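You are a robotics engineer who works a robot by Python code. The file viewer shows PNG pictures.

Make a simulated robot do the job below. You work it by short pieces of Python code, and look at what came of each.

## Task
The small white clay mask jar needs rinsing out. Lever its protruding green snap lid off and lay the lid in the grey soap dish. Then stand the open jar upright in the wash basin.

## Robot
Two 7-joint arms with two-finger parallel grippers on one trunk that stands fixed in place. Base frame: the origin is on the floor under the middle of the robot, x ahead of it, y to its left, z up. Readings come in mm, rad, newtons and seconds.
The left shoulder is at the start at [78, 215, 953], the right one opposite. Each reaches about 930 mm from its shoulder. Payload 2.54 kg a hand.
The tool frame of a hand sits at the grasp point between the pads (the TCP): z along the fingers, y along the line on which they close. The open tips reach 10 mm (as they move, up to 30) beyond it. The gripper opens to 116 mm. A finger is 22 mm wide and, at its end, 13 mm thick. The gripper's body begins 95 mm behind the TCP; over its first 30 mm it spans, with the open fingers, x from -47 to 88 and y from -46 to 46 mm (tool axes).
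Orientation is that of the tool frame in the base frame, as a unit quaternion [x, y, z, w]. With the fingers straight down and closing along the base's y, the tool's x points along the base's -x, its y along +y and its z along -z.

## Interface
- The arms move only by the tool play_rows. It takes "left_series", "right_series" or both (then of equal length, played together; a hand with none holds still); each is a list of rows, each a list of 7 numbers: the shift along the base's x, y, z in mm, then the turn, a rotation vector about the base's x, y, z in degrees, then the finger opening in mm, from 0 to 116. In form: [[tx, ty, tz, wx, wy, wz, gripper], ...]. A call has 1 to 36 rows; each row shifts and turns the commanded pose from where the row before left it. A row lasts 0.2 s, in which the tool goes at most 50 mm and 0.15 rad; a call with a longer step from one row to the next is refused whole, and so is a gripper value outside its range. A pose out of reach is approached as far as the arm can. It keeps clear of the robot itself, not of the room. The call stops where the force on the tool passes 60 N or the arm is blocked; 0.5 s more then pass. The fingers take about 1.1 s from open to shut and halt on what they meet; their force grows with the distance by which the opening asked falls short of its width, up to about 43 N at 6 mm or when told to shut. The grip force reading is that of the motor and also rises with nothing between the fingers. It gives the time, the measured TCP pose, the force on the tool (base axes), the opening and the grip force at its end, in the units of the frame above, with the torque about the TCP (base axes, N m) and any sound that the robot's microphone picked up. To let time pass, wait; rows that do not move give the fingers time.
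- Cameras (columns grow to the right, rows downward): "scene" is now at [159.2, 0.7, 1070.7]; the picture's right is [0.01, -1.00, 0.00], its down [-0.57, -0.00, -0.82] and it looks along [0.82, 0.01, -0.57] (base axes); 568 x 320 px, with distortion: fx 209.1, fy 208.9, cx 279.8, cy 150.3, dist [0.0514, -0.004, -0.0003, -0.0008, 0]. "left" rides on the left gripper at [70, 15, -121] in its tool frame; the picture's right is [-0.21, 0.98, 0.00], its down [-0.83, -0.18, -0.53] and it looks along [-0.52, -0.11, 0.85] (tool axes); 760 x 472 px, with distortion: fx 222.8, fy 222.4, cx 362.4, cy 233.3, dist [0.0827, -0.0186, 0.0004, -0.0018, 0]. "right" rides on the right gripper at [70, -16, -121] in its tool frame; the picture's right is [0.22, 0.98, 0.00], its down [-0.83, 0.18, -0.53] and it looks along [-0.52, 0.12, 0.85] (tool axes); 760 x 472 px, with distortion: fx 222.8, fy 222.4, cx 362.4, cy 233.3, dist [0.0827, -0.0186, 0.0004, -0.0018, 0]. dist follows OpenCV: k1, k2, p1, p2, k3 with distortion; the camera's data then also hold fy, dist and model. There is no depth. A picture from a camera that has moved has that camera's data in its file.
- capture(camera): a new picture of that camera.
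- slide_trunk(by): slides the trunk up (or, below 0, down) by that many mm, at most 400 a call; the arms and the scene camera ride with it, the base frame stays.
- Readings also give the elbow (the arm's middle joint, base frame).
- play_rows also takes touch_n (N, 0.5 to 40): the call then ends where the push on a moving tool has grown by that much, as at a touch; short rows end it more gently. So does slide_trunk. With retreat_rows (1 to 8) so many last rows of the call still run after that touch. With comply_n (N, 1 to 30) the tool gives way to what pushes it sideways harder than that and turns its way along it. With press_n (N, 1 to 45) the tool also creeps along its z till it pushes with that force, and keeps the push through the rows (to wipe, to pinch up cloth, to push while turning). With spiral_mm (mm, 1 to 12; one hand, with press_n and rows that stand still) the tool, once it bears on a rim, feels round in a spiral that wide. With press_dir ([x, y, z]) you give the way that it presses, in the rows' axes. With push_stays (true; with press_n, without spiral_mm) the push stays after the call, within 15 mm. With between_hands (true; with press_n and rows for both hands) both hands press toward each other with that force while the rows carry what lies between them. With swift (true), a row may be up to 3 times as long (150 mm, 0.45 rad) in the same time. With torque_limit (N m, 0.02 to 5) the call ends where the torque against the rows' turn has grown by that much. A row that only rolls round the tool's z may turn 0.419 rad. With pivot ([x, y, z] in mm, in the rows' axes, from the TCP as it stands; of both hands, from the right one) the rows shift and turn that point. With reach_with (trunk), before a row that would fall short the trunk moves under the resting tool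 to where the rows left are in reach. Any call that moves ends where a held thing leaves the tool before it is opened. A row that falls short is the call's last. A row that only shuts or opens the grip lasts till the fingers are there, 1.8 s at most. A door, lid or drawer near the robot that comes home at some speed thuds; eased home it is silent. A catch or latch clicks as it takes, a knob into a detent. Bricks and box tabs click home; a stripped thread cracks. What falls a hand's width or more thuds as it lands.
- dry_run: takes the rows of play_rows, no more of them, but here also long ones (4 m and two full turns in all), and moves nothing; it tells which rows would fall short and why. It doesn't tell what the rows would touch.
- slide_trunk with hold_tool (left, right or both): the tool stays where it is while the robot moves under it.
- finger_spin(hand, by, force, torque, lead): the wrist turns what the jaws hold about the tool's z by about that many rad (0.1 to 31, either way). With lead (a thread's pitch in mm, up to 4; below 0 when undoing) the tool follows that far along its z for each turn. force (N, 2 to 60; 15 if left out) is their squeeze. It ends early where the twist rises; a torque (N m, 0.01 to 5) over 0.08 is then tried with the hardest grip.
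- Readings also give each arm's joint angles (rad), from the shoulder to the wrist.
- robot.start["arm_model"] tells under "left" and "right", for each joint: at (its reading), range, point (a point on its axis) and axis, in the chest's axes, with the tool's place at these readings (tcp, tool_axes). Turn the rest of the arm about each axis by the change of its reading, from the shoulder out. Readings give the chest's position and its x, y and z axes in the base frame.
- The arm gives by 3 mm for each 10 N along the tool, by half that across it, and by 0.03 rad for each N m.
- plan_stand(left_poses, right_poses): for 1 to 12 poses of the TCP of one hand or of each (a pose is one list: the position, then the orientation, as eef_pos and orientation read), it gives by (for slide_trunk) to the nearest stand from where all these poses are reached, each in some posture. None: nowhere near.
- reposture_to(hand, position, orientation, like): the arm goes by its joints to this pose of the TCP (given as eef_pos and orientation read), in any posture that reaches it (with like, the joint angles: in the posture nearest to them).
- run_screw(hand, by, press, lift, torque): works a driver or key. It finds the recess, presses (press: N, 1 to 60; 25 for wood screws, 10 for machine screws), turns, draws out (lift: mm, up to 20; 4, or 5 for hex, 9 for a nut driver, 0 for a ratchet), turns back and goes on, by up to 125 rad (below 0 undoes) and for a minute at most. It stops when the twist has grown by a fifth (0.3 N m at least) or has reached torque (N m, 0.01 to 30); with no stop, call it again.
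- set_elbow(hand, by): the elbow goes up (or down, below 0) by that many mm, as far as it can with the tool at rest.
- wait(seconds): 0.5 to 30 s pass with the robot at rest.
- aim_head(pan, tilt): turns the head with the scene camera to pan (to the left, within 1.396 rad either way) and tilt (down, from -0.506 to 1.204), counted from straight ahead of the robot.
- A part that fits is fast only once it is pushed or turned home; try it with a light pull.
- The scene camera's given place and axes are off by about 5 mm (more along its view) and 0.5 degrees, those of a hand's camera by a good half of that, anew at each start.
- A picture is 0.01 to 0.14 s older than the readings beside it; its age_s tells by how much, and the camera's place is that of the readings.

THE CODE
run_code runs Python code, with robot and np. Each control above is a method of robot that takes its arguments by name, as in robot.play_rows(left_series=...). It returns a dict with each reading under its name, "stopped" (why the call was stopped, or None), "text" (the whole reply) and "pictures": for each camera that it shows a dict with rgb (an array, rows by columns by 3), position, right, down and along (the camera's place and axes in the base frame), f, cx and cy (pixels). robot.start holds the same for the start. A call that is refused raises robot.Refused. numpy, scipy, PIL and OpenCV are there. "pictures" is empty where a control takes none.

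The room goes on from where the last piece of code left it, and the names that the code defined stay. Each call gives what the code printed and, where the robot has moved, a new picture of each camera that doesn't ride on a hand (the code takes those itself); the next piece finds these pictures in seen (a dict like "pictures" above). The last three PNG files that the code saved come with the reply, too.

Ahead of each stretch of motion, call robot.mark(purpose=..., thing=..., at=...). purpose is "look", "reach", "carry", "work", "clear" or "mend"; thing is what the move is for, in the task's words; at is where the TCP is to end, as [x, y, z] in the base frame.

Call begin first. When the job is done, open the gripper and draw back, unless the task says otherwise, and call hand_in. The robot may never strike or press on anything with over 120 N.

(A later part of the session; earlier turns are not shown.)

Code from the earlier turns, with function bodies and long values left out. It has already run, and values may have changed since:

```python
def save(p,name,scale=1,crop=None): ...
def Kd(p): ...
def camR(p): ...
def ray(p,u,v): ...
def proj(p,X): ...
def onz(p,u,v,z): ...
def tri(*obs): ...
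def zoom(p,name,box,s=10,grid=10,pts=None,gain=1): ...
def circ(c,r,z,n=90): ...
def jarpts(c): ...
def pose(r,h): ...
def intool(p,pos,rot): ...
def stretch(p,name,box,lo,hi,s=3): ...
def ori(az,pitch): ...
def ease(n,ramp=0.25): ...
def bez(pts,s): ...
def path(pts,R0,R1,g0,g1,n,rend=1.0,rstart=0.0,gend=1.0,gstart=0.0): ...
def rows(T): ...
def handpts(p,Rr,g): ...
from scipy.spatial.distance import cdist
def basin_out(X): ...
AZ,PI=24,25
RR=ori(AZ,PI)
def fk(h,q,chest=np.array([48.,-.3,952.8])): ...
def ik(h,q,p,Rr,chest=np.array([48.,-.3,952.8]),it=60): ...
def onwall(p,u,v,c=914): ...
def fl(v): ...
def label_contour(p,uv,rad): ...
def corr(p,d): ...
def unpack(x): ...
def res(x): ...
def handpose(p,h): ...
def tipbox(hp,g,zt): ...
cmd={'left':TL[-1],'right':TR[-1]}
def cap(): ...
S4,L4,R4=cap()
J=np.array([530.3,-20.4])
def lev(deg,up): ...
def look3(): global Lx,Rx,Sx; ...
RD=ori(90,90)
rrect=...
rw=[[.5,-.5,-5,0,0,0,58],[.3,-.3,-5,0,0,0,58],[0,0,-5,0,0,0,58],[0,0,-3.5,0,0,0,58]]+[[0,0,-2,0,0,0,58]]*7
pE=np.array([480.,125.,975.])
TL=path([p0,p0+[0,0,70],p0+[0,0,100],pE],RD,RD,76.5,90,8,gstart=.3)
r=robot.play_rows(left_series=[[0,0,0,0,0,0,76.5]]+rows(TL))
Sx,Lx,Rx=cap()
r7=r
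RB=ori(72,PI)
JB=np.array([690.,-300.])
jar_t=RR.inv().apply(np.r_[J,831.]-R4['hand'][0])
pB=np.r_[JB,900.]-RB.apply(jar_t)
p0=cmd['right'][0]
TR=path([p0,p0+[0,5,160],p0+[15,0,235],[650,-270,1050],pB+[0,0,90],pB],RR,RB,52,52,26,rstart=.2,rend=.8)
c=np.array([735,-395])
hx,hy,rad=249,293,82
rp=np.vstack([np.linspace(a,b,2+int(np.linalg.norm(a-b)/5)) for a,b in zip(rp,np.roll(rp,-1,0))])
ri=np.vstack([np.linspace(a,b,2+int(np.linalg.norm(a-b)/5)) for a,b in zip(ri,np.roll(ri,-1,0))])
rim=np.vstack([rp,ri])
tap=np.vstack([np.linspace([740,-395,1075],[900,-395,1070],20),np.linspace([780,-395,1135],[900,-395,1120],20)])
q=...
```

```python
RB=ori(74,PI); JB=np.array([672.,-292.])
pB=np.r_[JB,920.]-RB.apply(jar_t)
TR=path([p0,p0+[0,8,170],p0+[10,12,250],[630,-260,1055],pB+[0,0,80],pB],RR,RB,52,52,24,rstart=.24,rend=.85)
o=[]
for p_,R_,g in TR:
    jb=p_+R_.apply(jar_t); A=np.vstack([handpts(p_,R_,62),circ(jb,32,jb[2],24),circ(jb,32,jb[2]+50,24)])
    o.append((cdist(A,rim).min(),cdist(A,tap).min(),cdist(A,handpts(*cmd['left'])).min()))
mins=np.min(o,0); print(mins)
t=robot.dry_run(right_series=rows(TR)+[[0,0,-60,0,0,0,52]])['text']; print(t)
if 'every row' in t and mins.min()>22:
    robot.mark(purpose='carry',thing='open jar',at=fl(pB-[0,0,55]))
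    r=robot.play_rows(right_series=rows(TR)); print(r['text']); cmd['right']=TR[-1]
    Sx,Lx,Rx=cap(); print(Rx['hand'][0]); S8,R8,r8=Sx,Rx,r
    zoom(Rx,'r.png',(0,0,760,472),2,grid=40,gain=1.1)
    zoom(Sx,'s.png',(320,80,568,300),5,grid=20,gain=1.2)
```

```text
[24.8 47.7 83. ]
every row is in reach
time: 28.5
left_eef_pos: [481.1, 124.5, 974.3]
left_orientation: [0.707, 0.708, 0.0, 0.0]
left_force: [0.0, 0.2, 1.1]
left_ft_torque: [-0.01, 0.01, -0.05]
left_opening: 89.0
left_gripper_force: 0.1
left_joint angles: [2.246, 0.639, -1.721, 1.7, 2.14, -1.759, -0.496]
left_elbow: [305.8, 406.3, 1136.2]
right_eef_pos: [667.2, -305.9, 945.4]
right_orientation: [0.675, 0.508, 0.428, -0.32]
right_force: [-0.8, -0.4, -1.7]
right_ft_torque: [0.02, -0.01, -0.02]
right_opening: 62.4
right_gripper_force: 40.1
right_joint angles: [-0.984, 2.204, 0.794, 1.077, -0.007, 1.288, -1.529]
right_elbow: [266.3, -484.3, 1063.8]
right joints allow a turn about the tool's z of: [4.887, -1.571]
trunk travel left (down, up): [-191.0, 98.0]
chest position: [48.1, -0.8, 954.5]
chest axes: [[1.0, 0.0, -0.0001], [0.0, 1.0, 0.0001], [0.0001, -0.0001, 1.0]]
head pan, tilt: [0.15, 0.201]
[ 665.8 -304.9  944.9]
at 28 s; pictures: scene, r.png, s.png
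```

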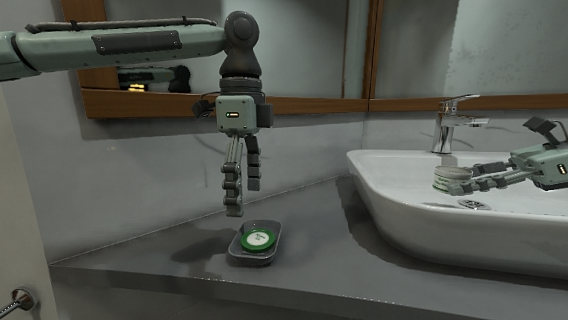

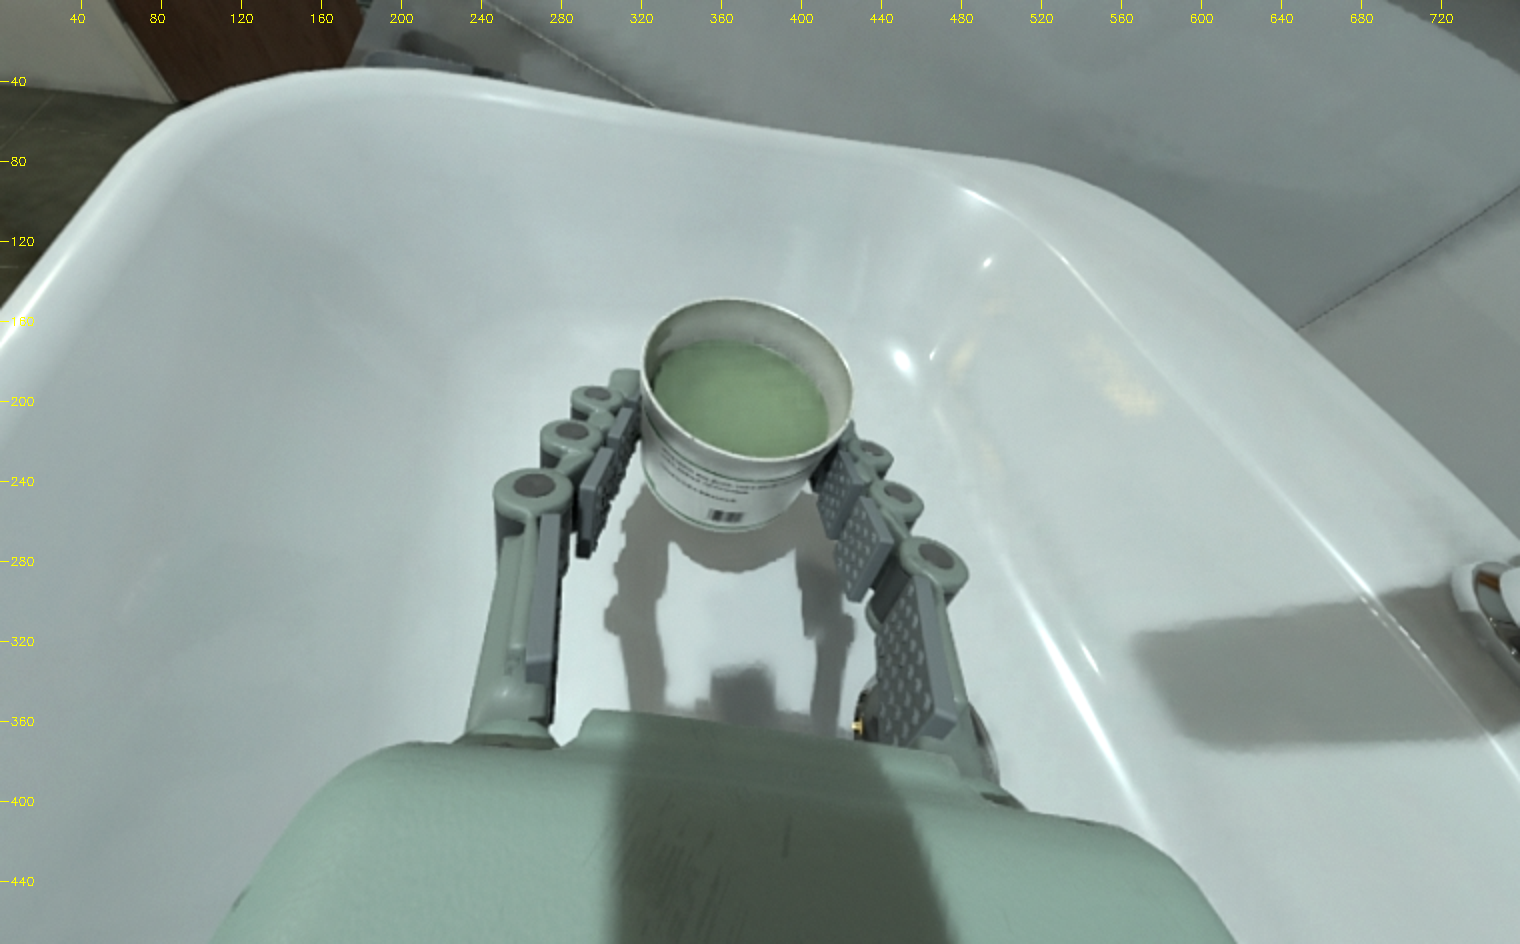

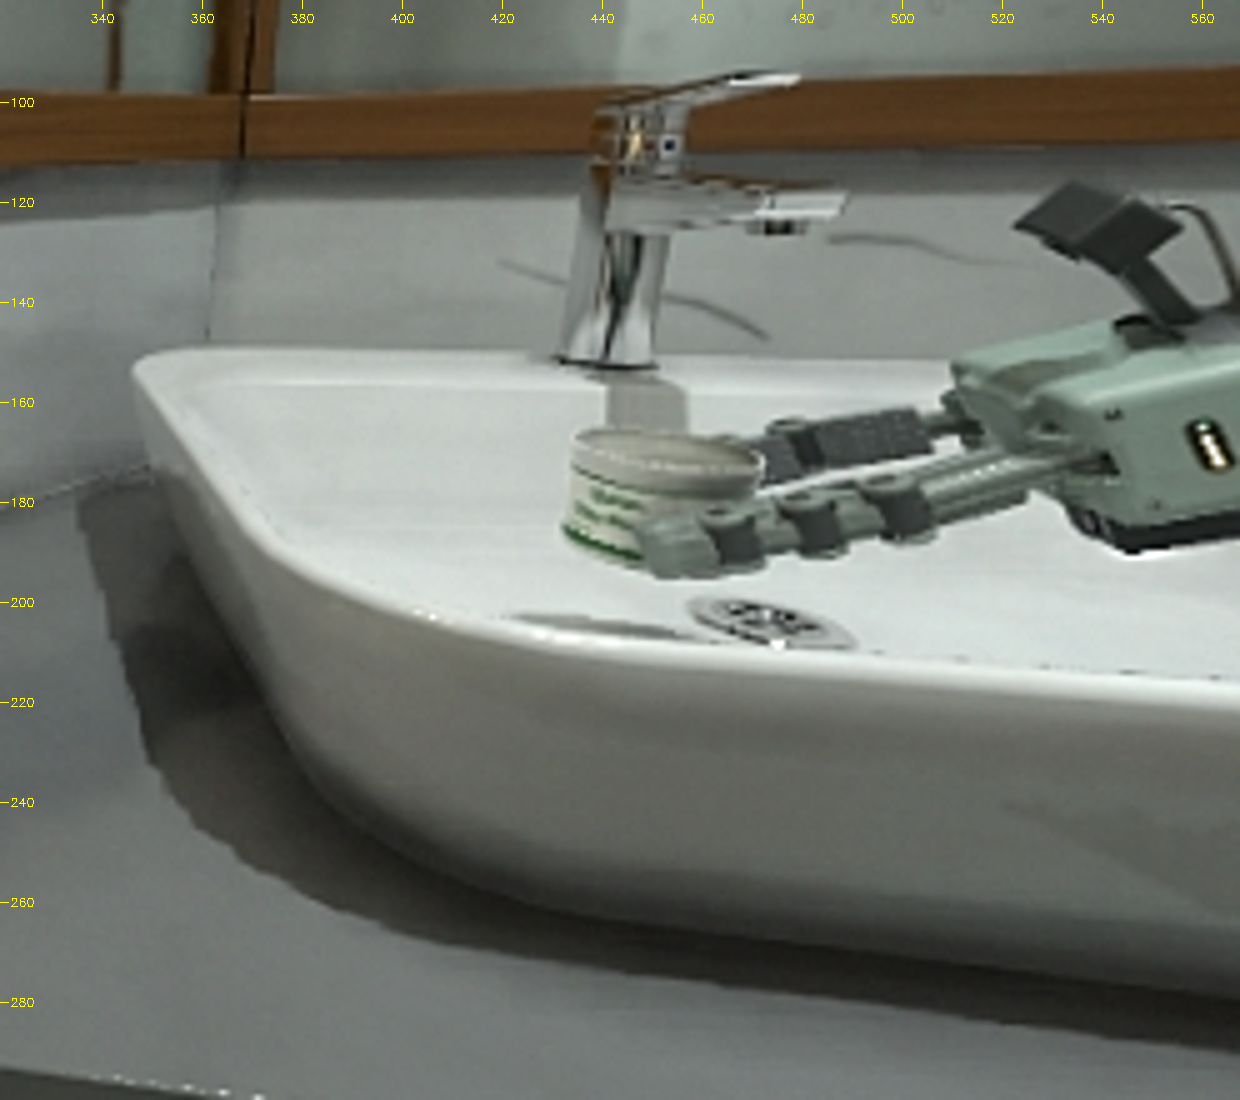

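```python
robot.mark(purpose='carry',thing='open jar',at=fl(pB+[8,0,-58]))
rw=[[2,0,-10,0,0,0,52]]*4+[[0,0,-4,0,0,0,52]]*2+[[0,0,-2.2,0,0,0,52]]*10
r=robot.play_rows(right_series=rw,touch_n=3.5); print(r['text'])
Sx,Lx,Rx=cap(); print(Rx['hand'][0],Rx['hand'][0]+Rx['hand'][1].apply(jar_t))
zoom(Rx,'r.png',(200,100,560,380),4,grid=40,gain=1.1)
zoom(Sx,'s.png',(380,120,568,260),6,grid=20,gain=1.2)
```

```text
time: 32.9
left_eef_pos: [481.0, 124.6, 974.2]
left_orientation: [0.707, 0.708, 0.0, 0.0]
left_force: [-0.1, -0.2, -0.2]
left_ft_torque: [0.01, 0.0, -0.02]
left_opening: 89.0
left_gripper_force: 0.1
left_joint angles: [2.248, 0.639, -1.719, 1.696, 2.142, -1.763, -0.497]
left_elbow: [307.9, 405.3, 1137.4]
right_eef_pos: [675.9, -305.8, 882.7]
right_orientation: [0.674, 0.507, 0.43, -0.322]
right_force: [0.9, 0.4, 0.5]
right_ft_torque: [0.07, 0.01, -0.01]
right_opening: 62.4
right_gripper_force: 39.5
right_joint angles: [-1.049, 2.246, 0.661, 1.073, 0.14, 1.248, -1.698]
right_elbow: [281.8, -478.8, 1053.0]
right joints allow a turn about the tool's z of: [4.887, -1.396]
trunk travel left (down, up): [-190.0, 99.0]
chest position: [48.3, -0.0, 954.9]
chest axes: [[1.0, 0.0, 0.0], [0.0, 1.0, 0.0], [0.0, 0.0, 1.0]]
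head pan, tilt: [0.15, 0.201]
stopped in row 15 (right hand): the force on the tool changed by as much as was asked; the commanded pose now lies on the row's line, as far along as the tool got
[ 673.6 -305.7  881.9] [ 677.5 -291.5  856.5]
at 33 s; pictures: scene, r.png, s.png
```

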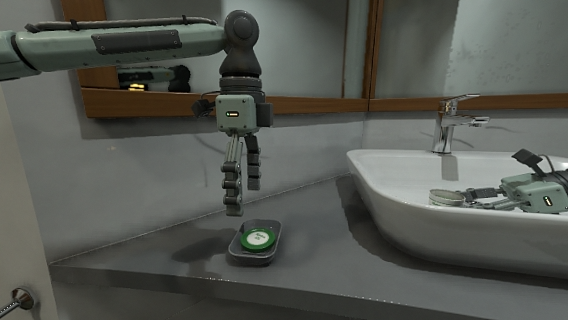

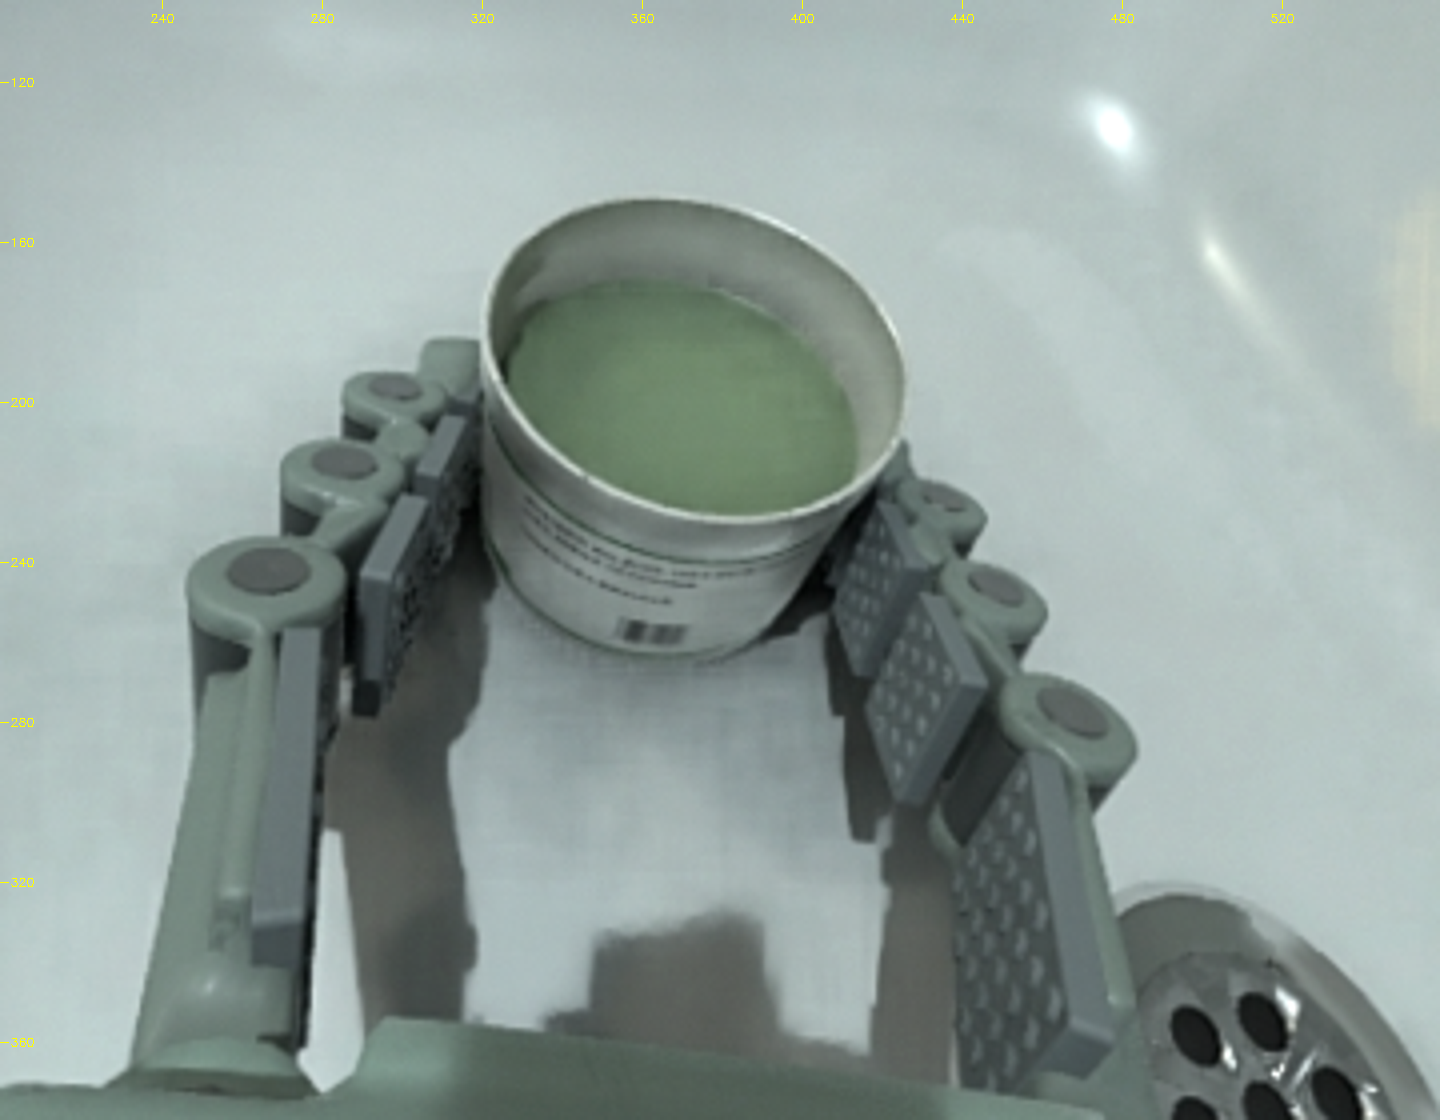

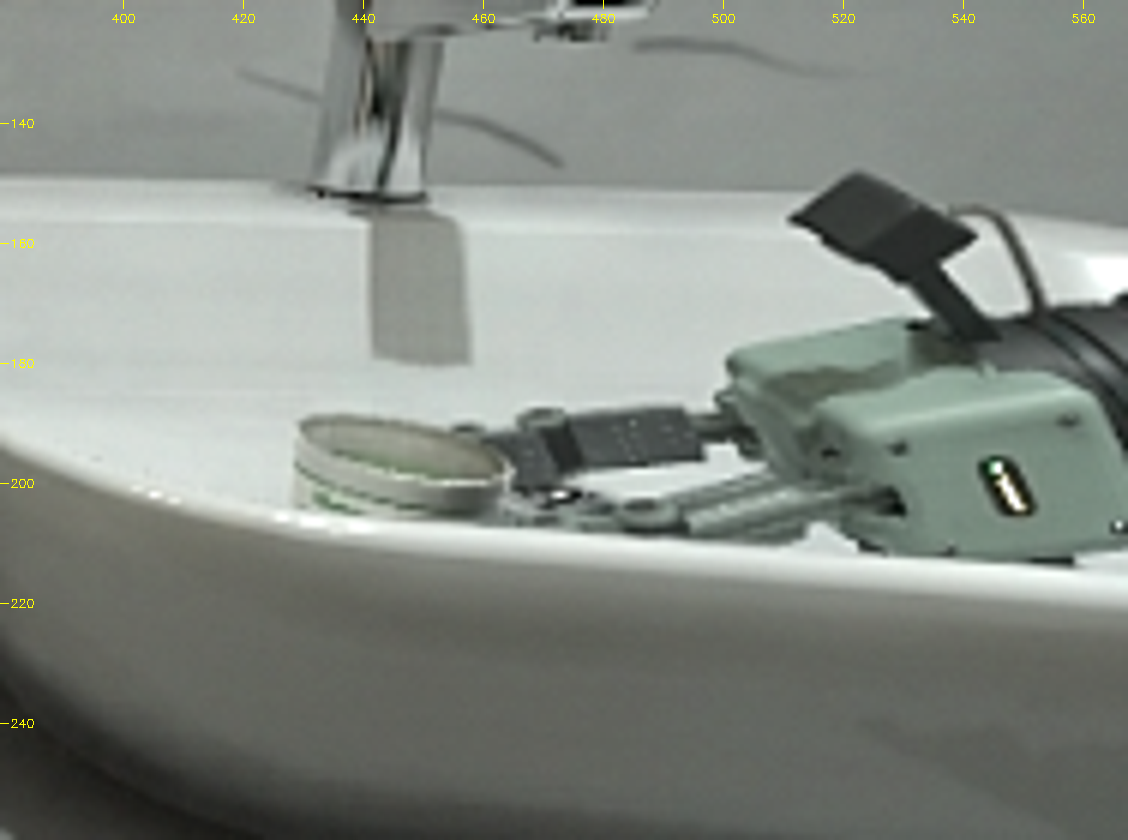

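```python
p0=np.array(r['right_eef_pos']); zb=RB.apply([0,0,1]); pE=np.array([600.,-335.,1040.])
robot.mark(purpose='clear',thing='open jar',at=fl(pE))
TR=path([p0,p0-25*zb+[0,0,35],p0-40*zb+[0,0,105],pE],RB,RB,86,100,11,gstart=.2)
print(min(cdist(handpts(*a),tap).min() for a in TR),min(cdist(handpts(*a),rim).min() for a in TR))
r=robot.play_rows(right_series=[[0,0,0,0,0,0,86]]+rows(TR)); print(r['text'])
Sx,Lx,Rx=cap()
Jf=np.array([677.5,-291.5])
pts=np.vstack([circ(Jf,31.5,906),circ(Jf,30,857)])
zoom(Rx,'r.png',(240,120,560,340),4,grid=40,gain=1.1,pts=proj(Rx,pts))
zoom(Lx,'l.png',(320,90,500,230),5,grid=40,gain=1.3)
zoom(Sx,'s.png',(0,0,568,320),3,grid=0,gain=1.2)
```

```text
46.36176841359336 65.24999550186702
time: 36.5
left_eef_pos: [481.0, 124.5, 974.3]
left_orientation: [0.707, 0.708, 0.0, 0.0]
left_force: [-1.0, -0.5, -0.6]
left_ft_torque: [0.0, 0.0, -0.01]
left_opening: 89.0
left_gripper_force: 0.0
left_joint angles: [2.248, 0.639, -1.719, 1.696, 2.142, -1.763, -0.497]
left_elbow: [307.9, 405.3, 1137.4]
right_eef_pos: [598.4, -336.4, 1038.0]
right_orientation: [0.675, 0.509, 0.426, -0.324]
right_force: [-0.5, -0.3, 0.5]
right_ft_torque: [-0.02, 0.0, 0.02]
right_opening: 100.8
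right_gripper_force: 0.0
right_joint angles: [-0.609, 2.133, 0.578, 1.183, -0.003, 1.4, -1.405]
right_elbow: [205.3, -506.5, 1102.6]
right joints allow a turn about the tool's z of: [4.712, -1.745]
trunk travel left (down, up): [-190.0, 99.0]
chest position: [48.2, -0.0, 954.9]
chest axes: [[1.0, 0.0, 0.0001], [0.0, 1.0, 0.0], [-0.0001, 0.0, 1.0]]
head pan, tilt: [0.15, 0.201]
at 37 s; pictures: scene, r.png, l.png, s.png
```

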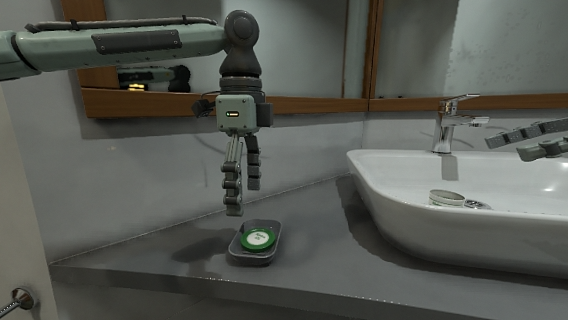

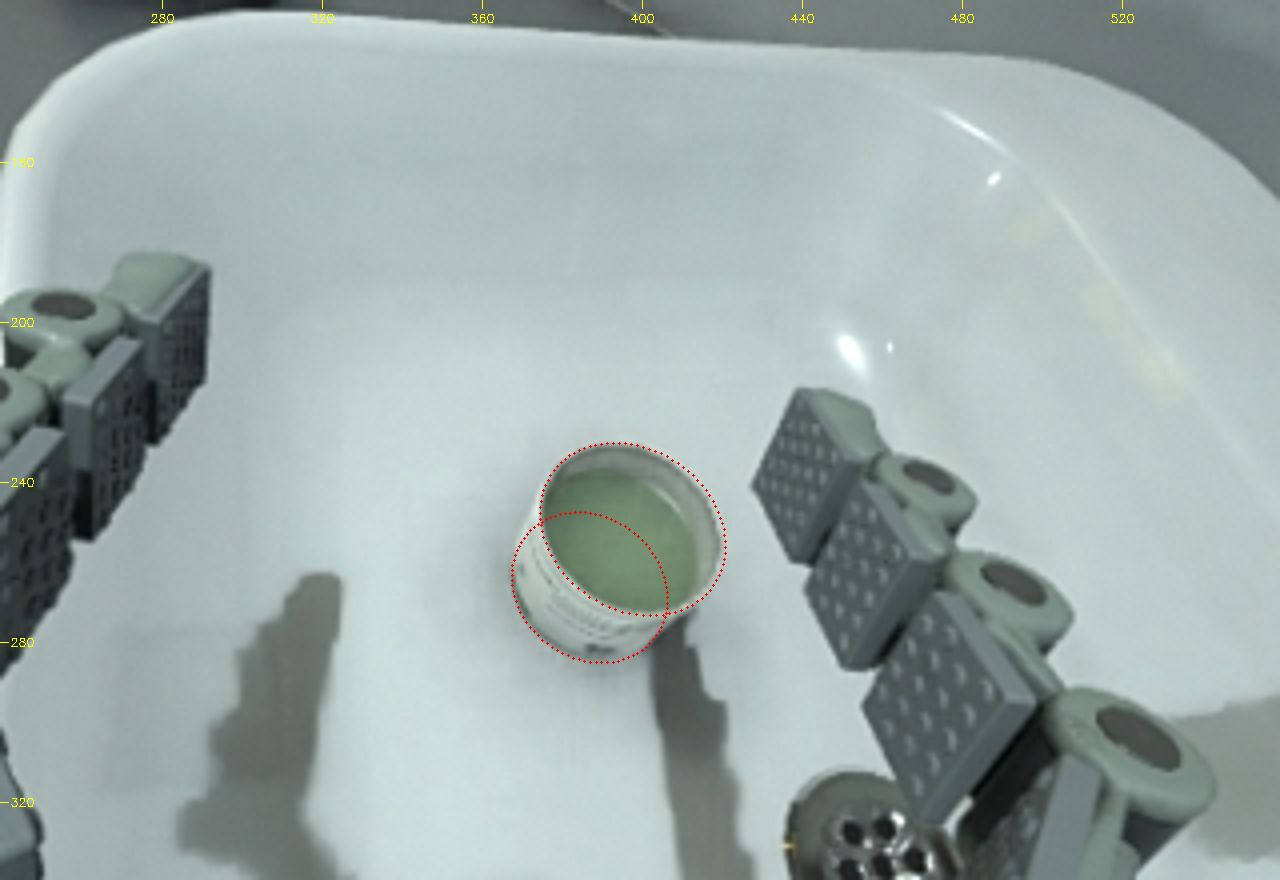

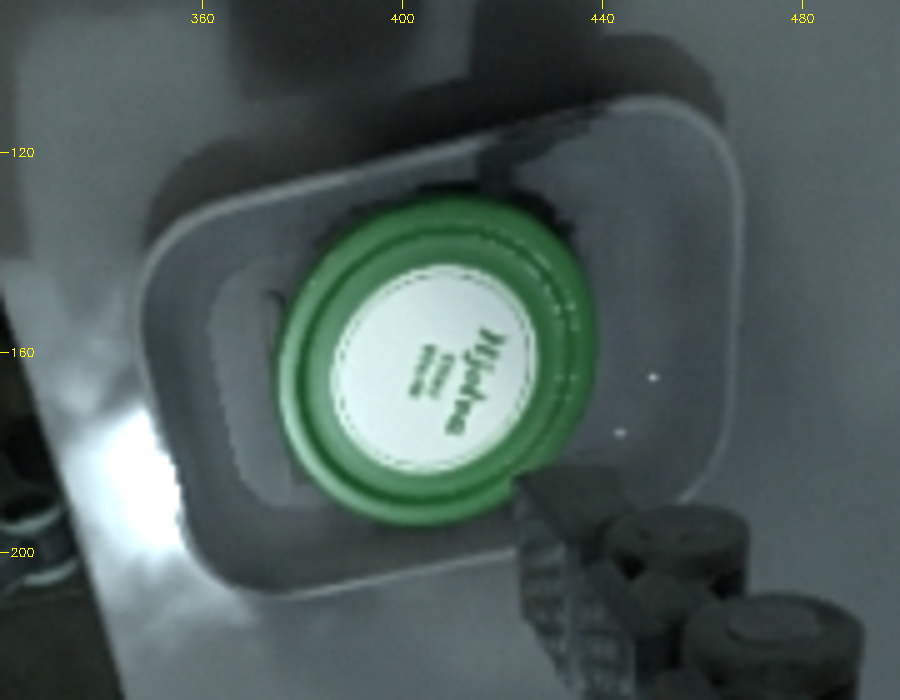

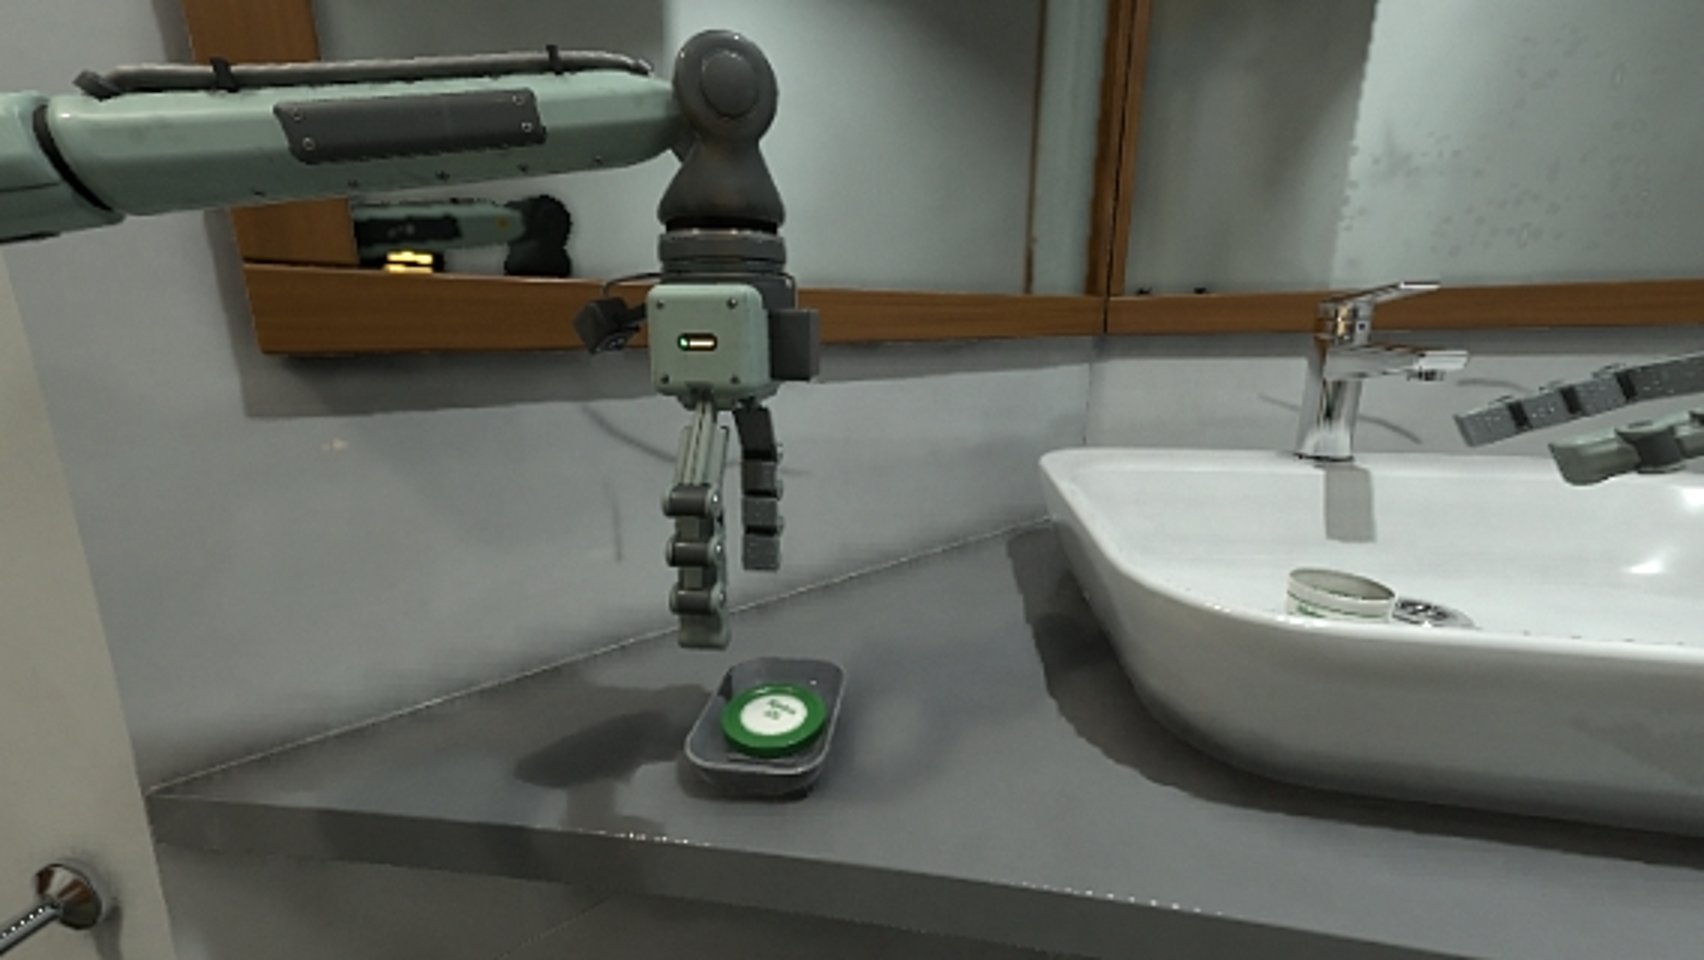

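Request:
hand_in()

```text
Handed in.
```

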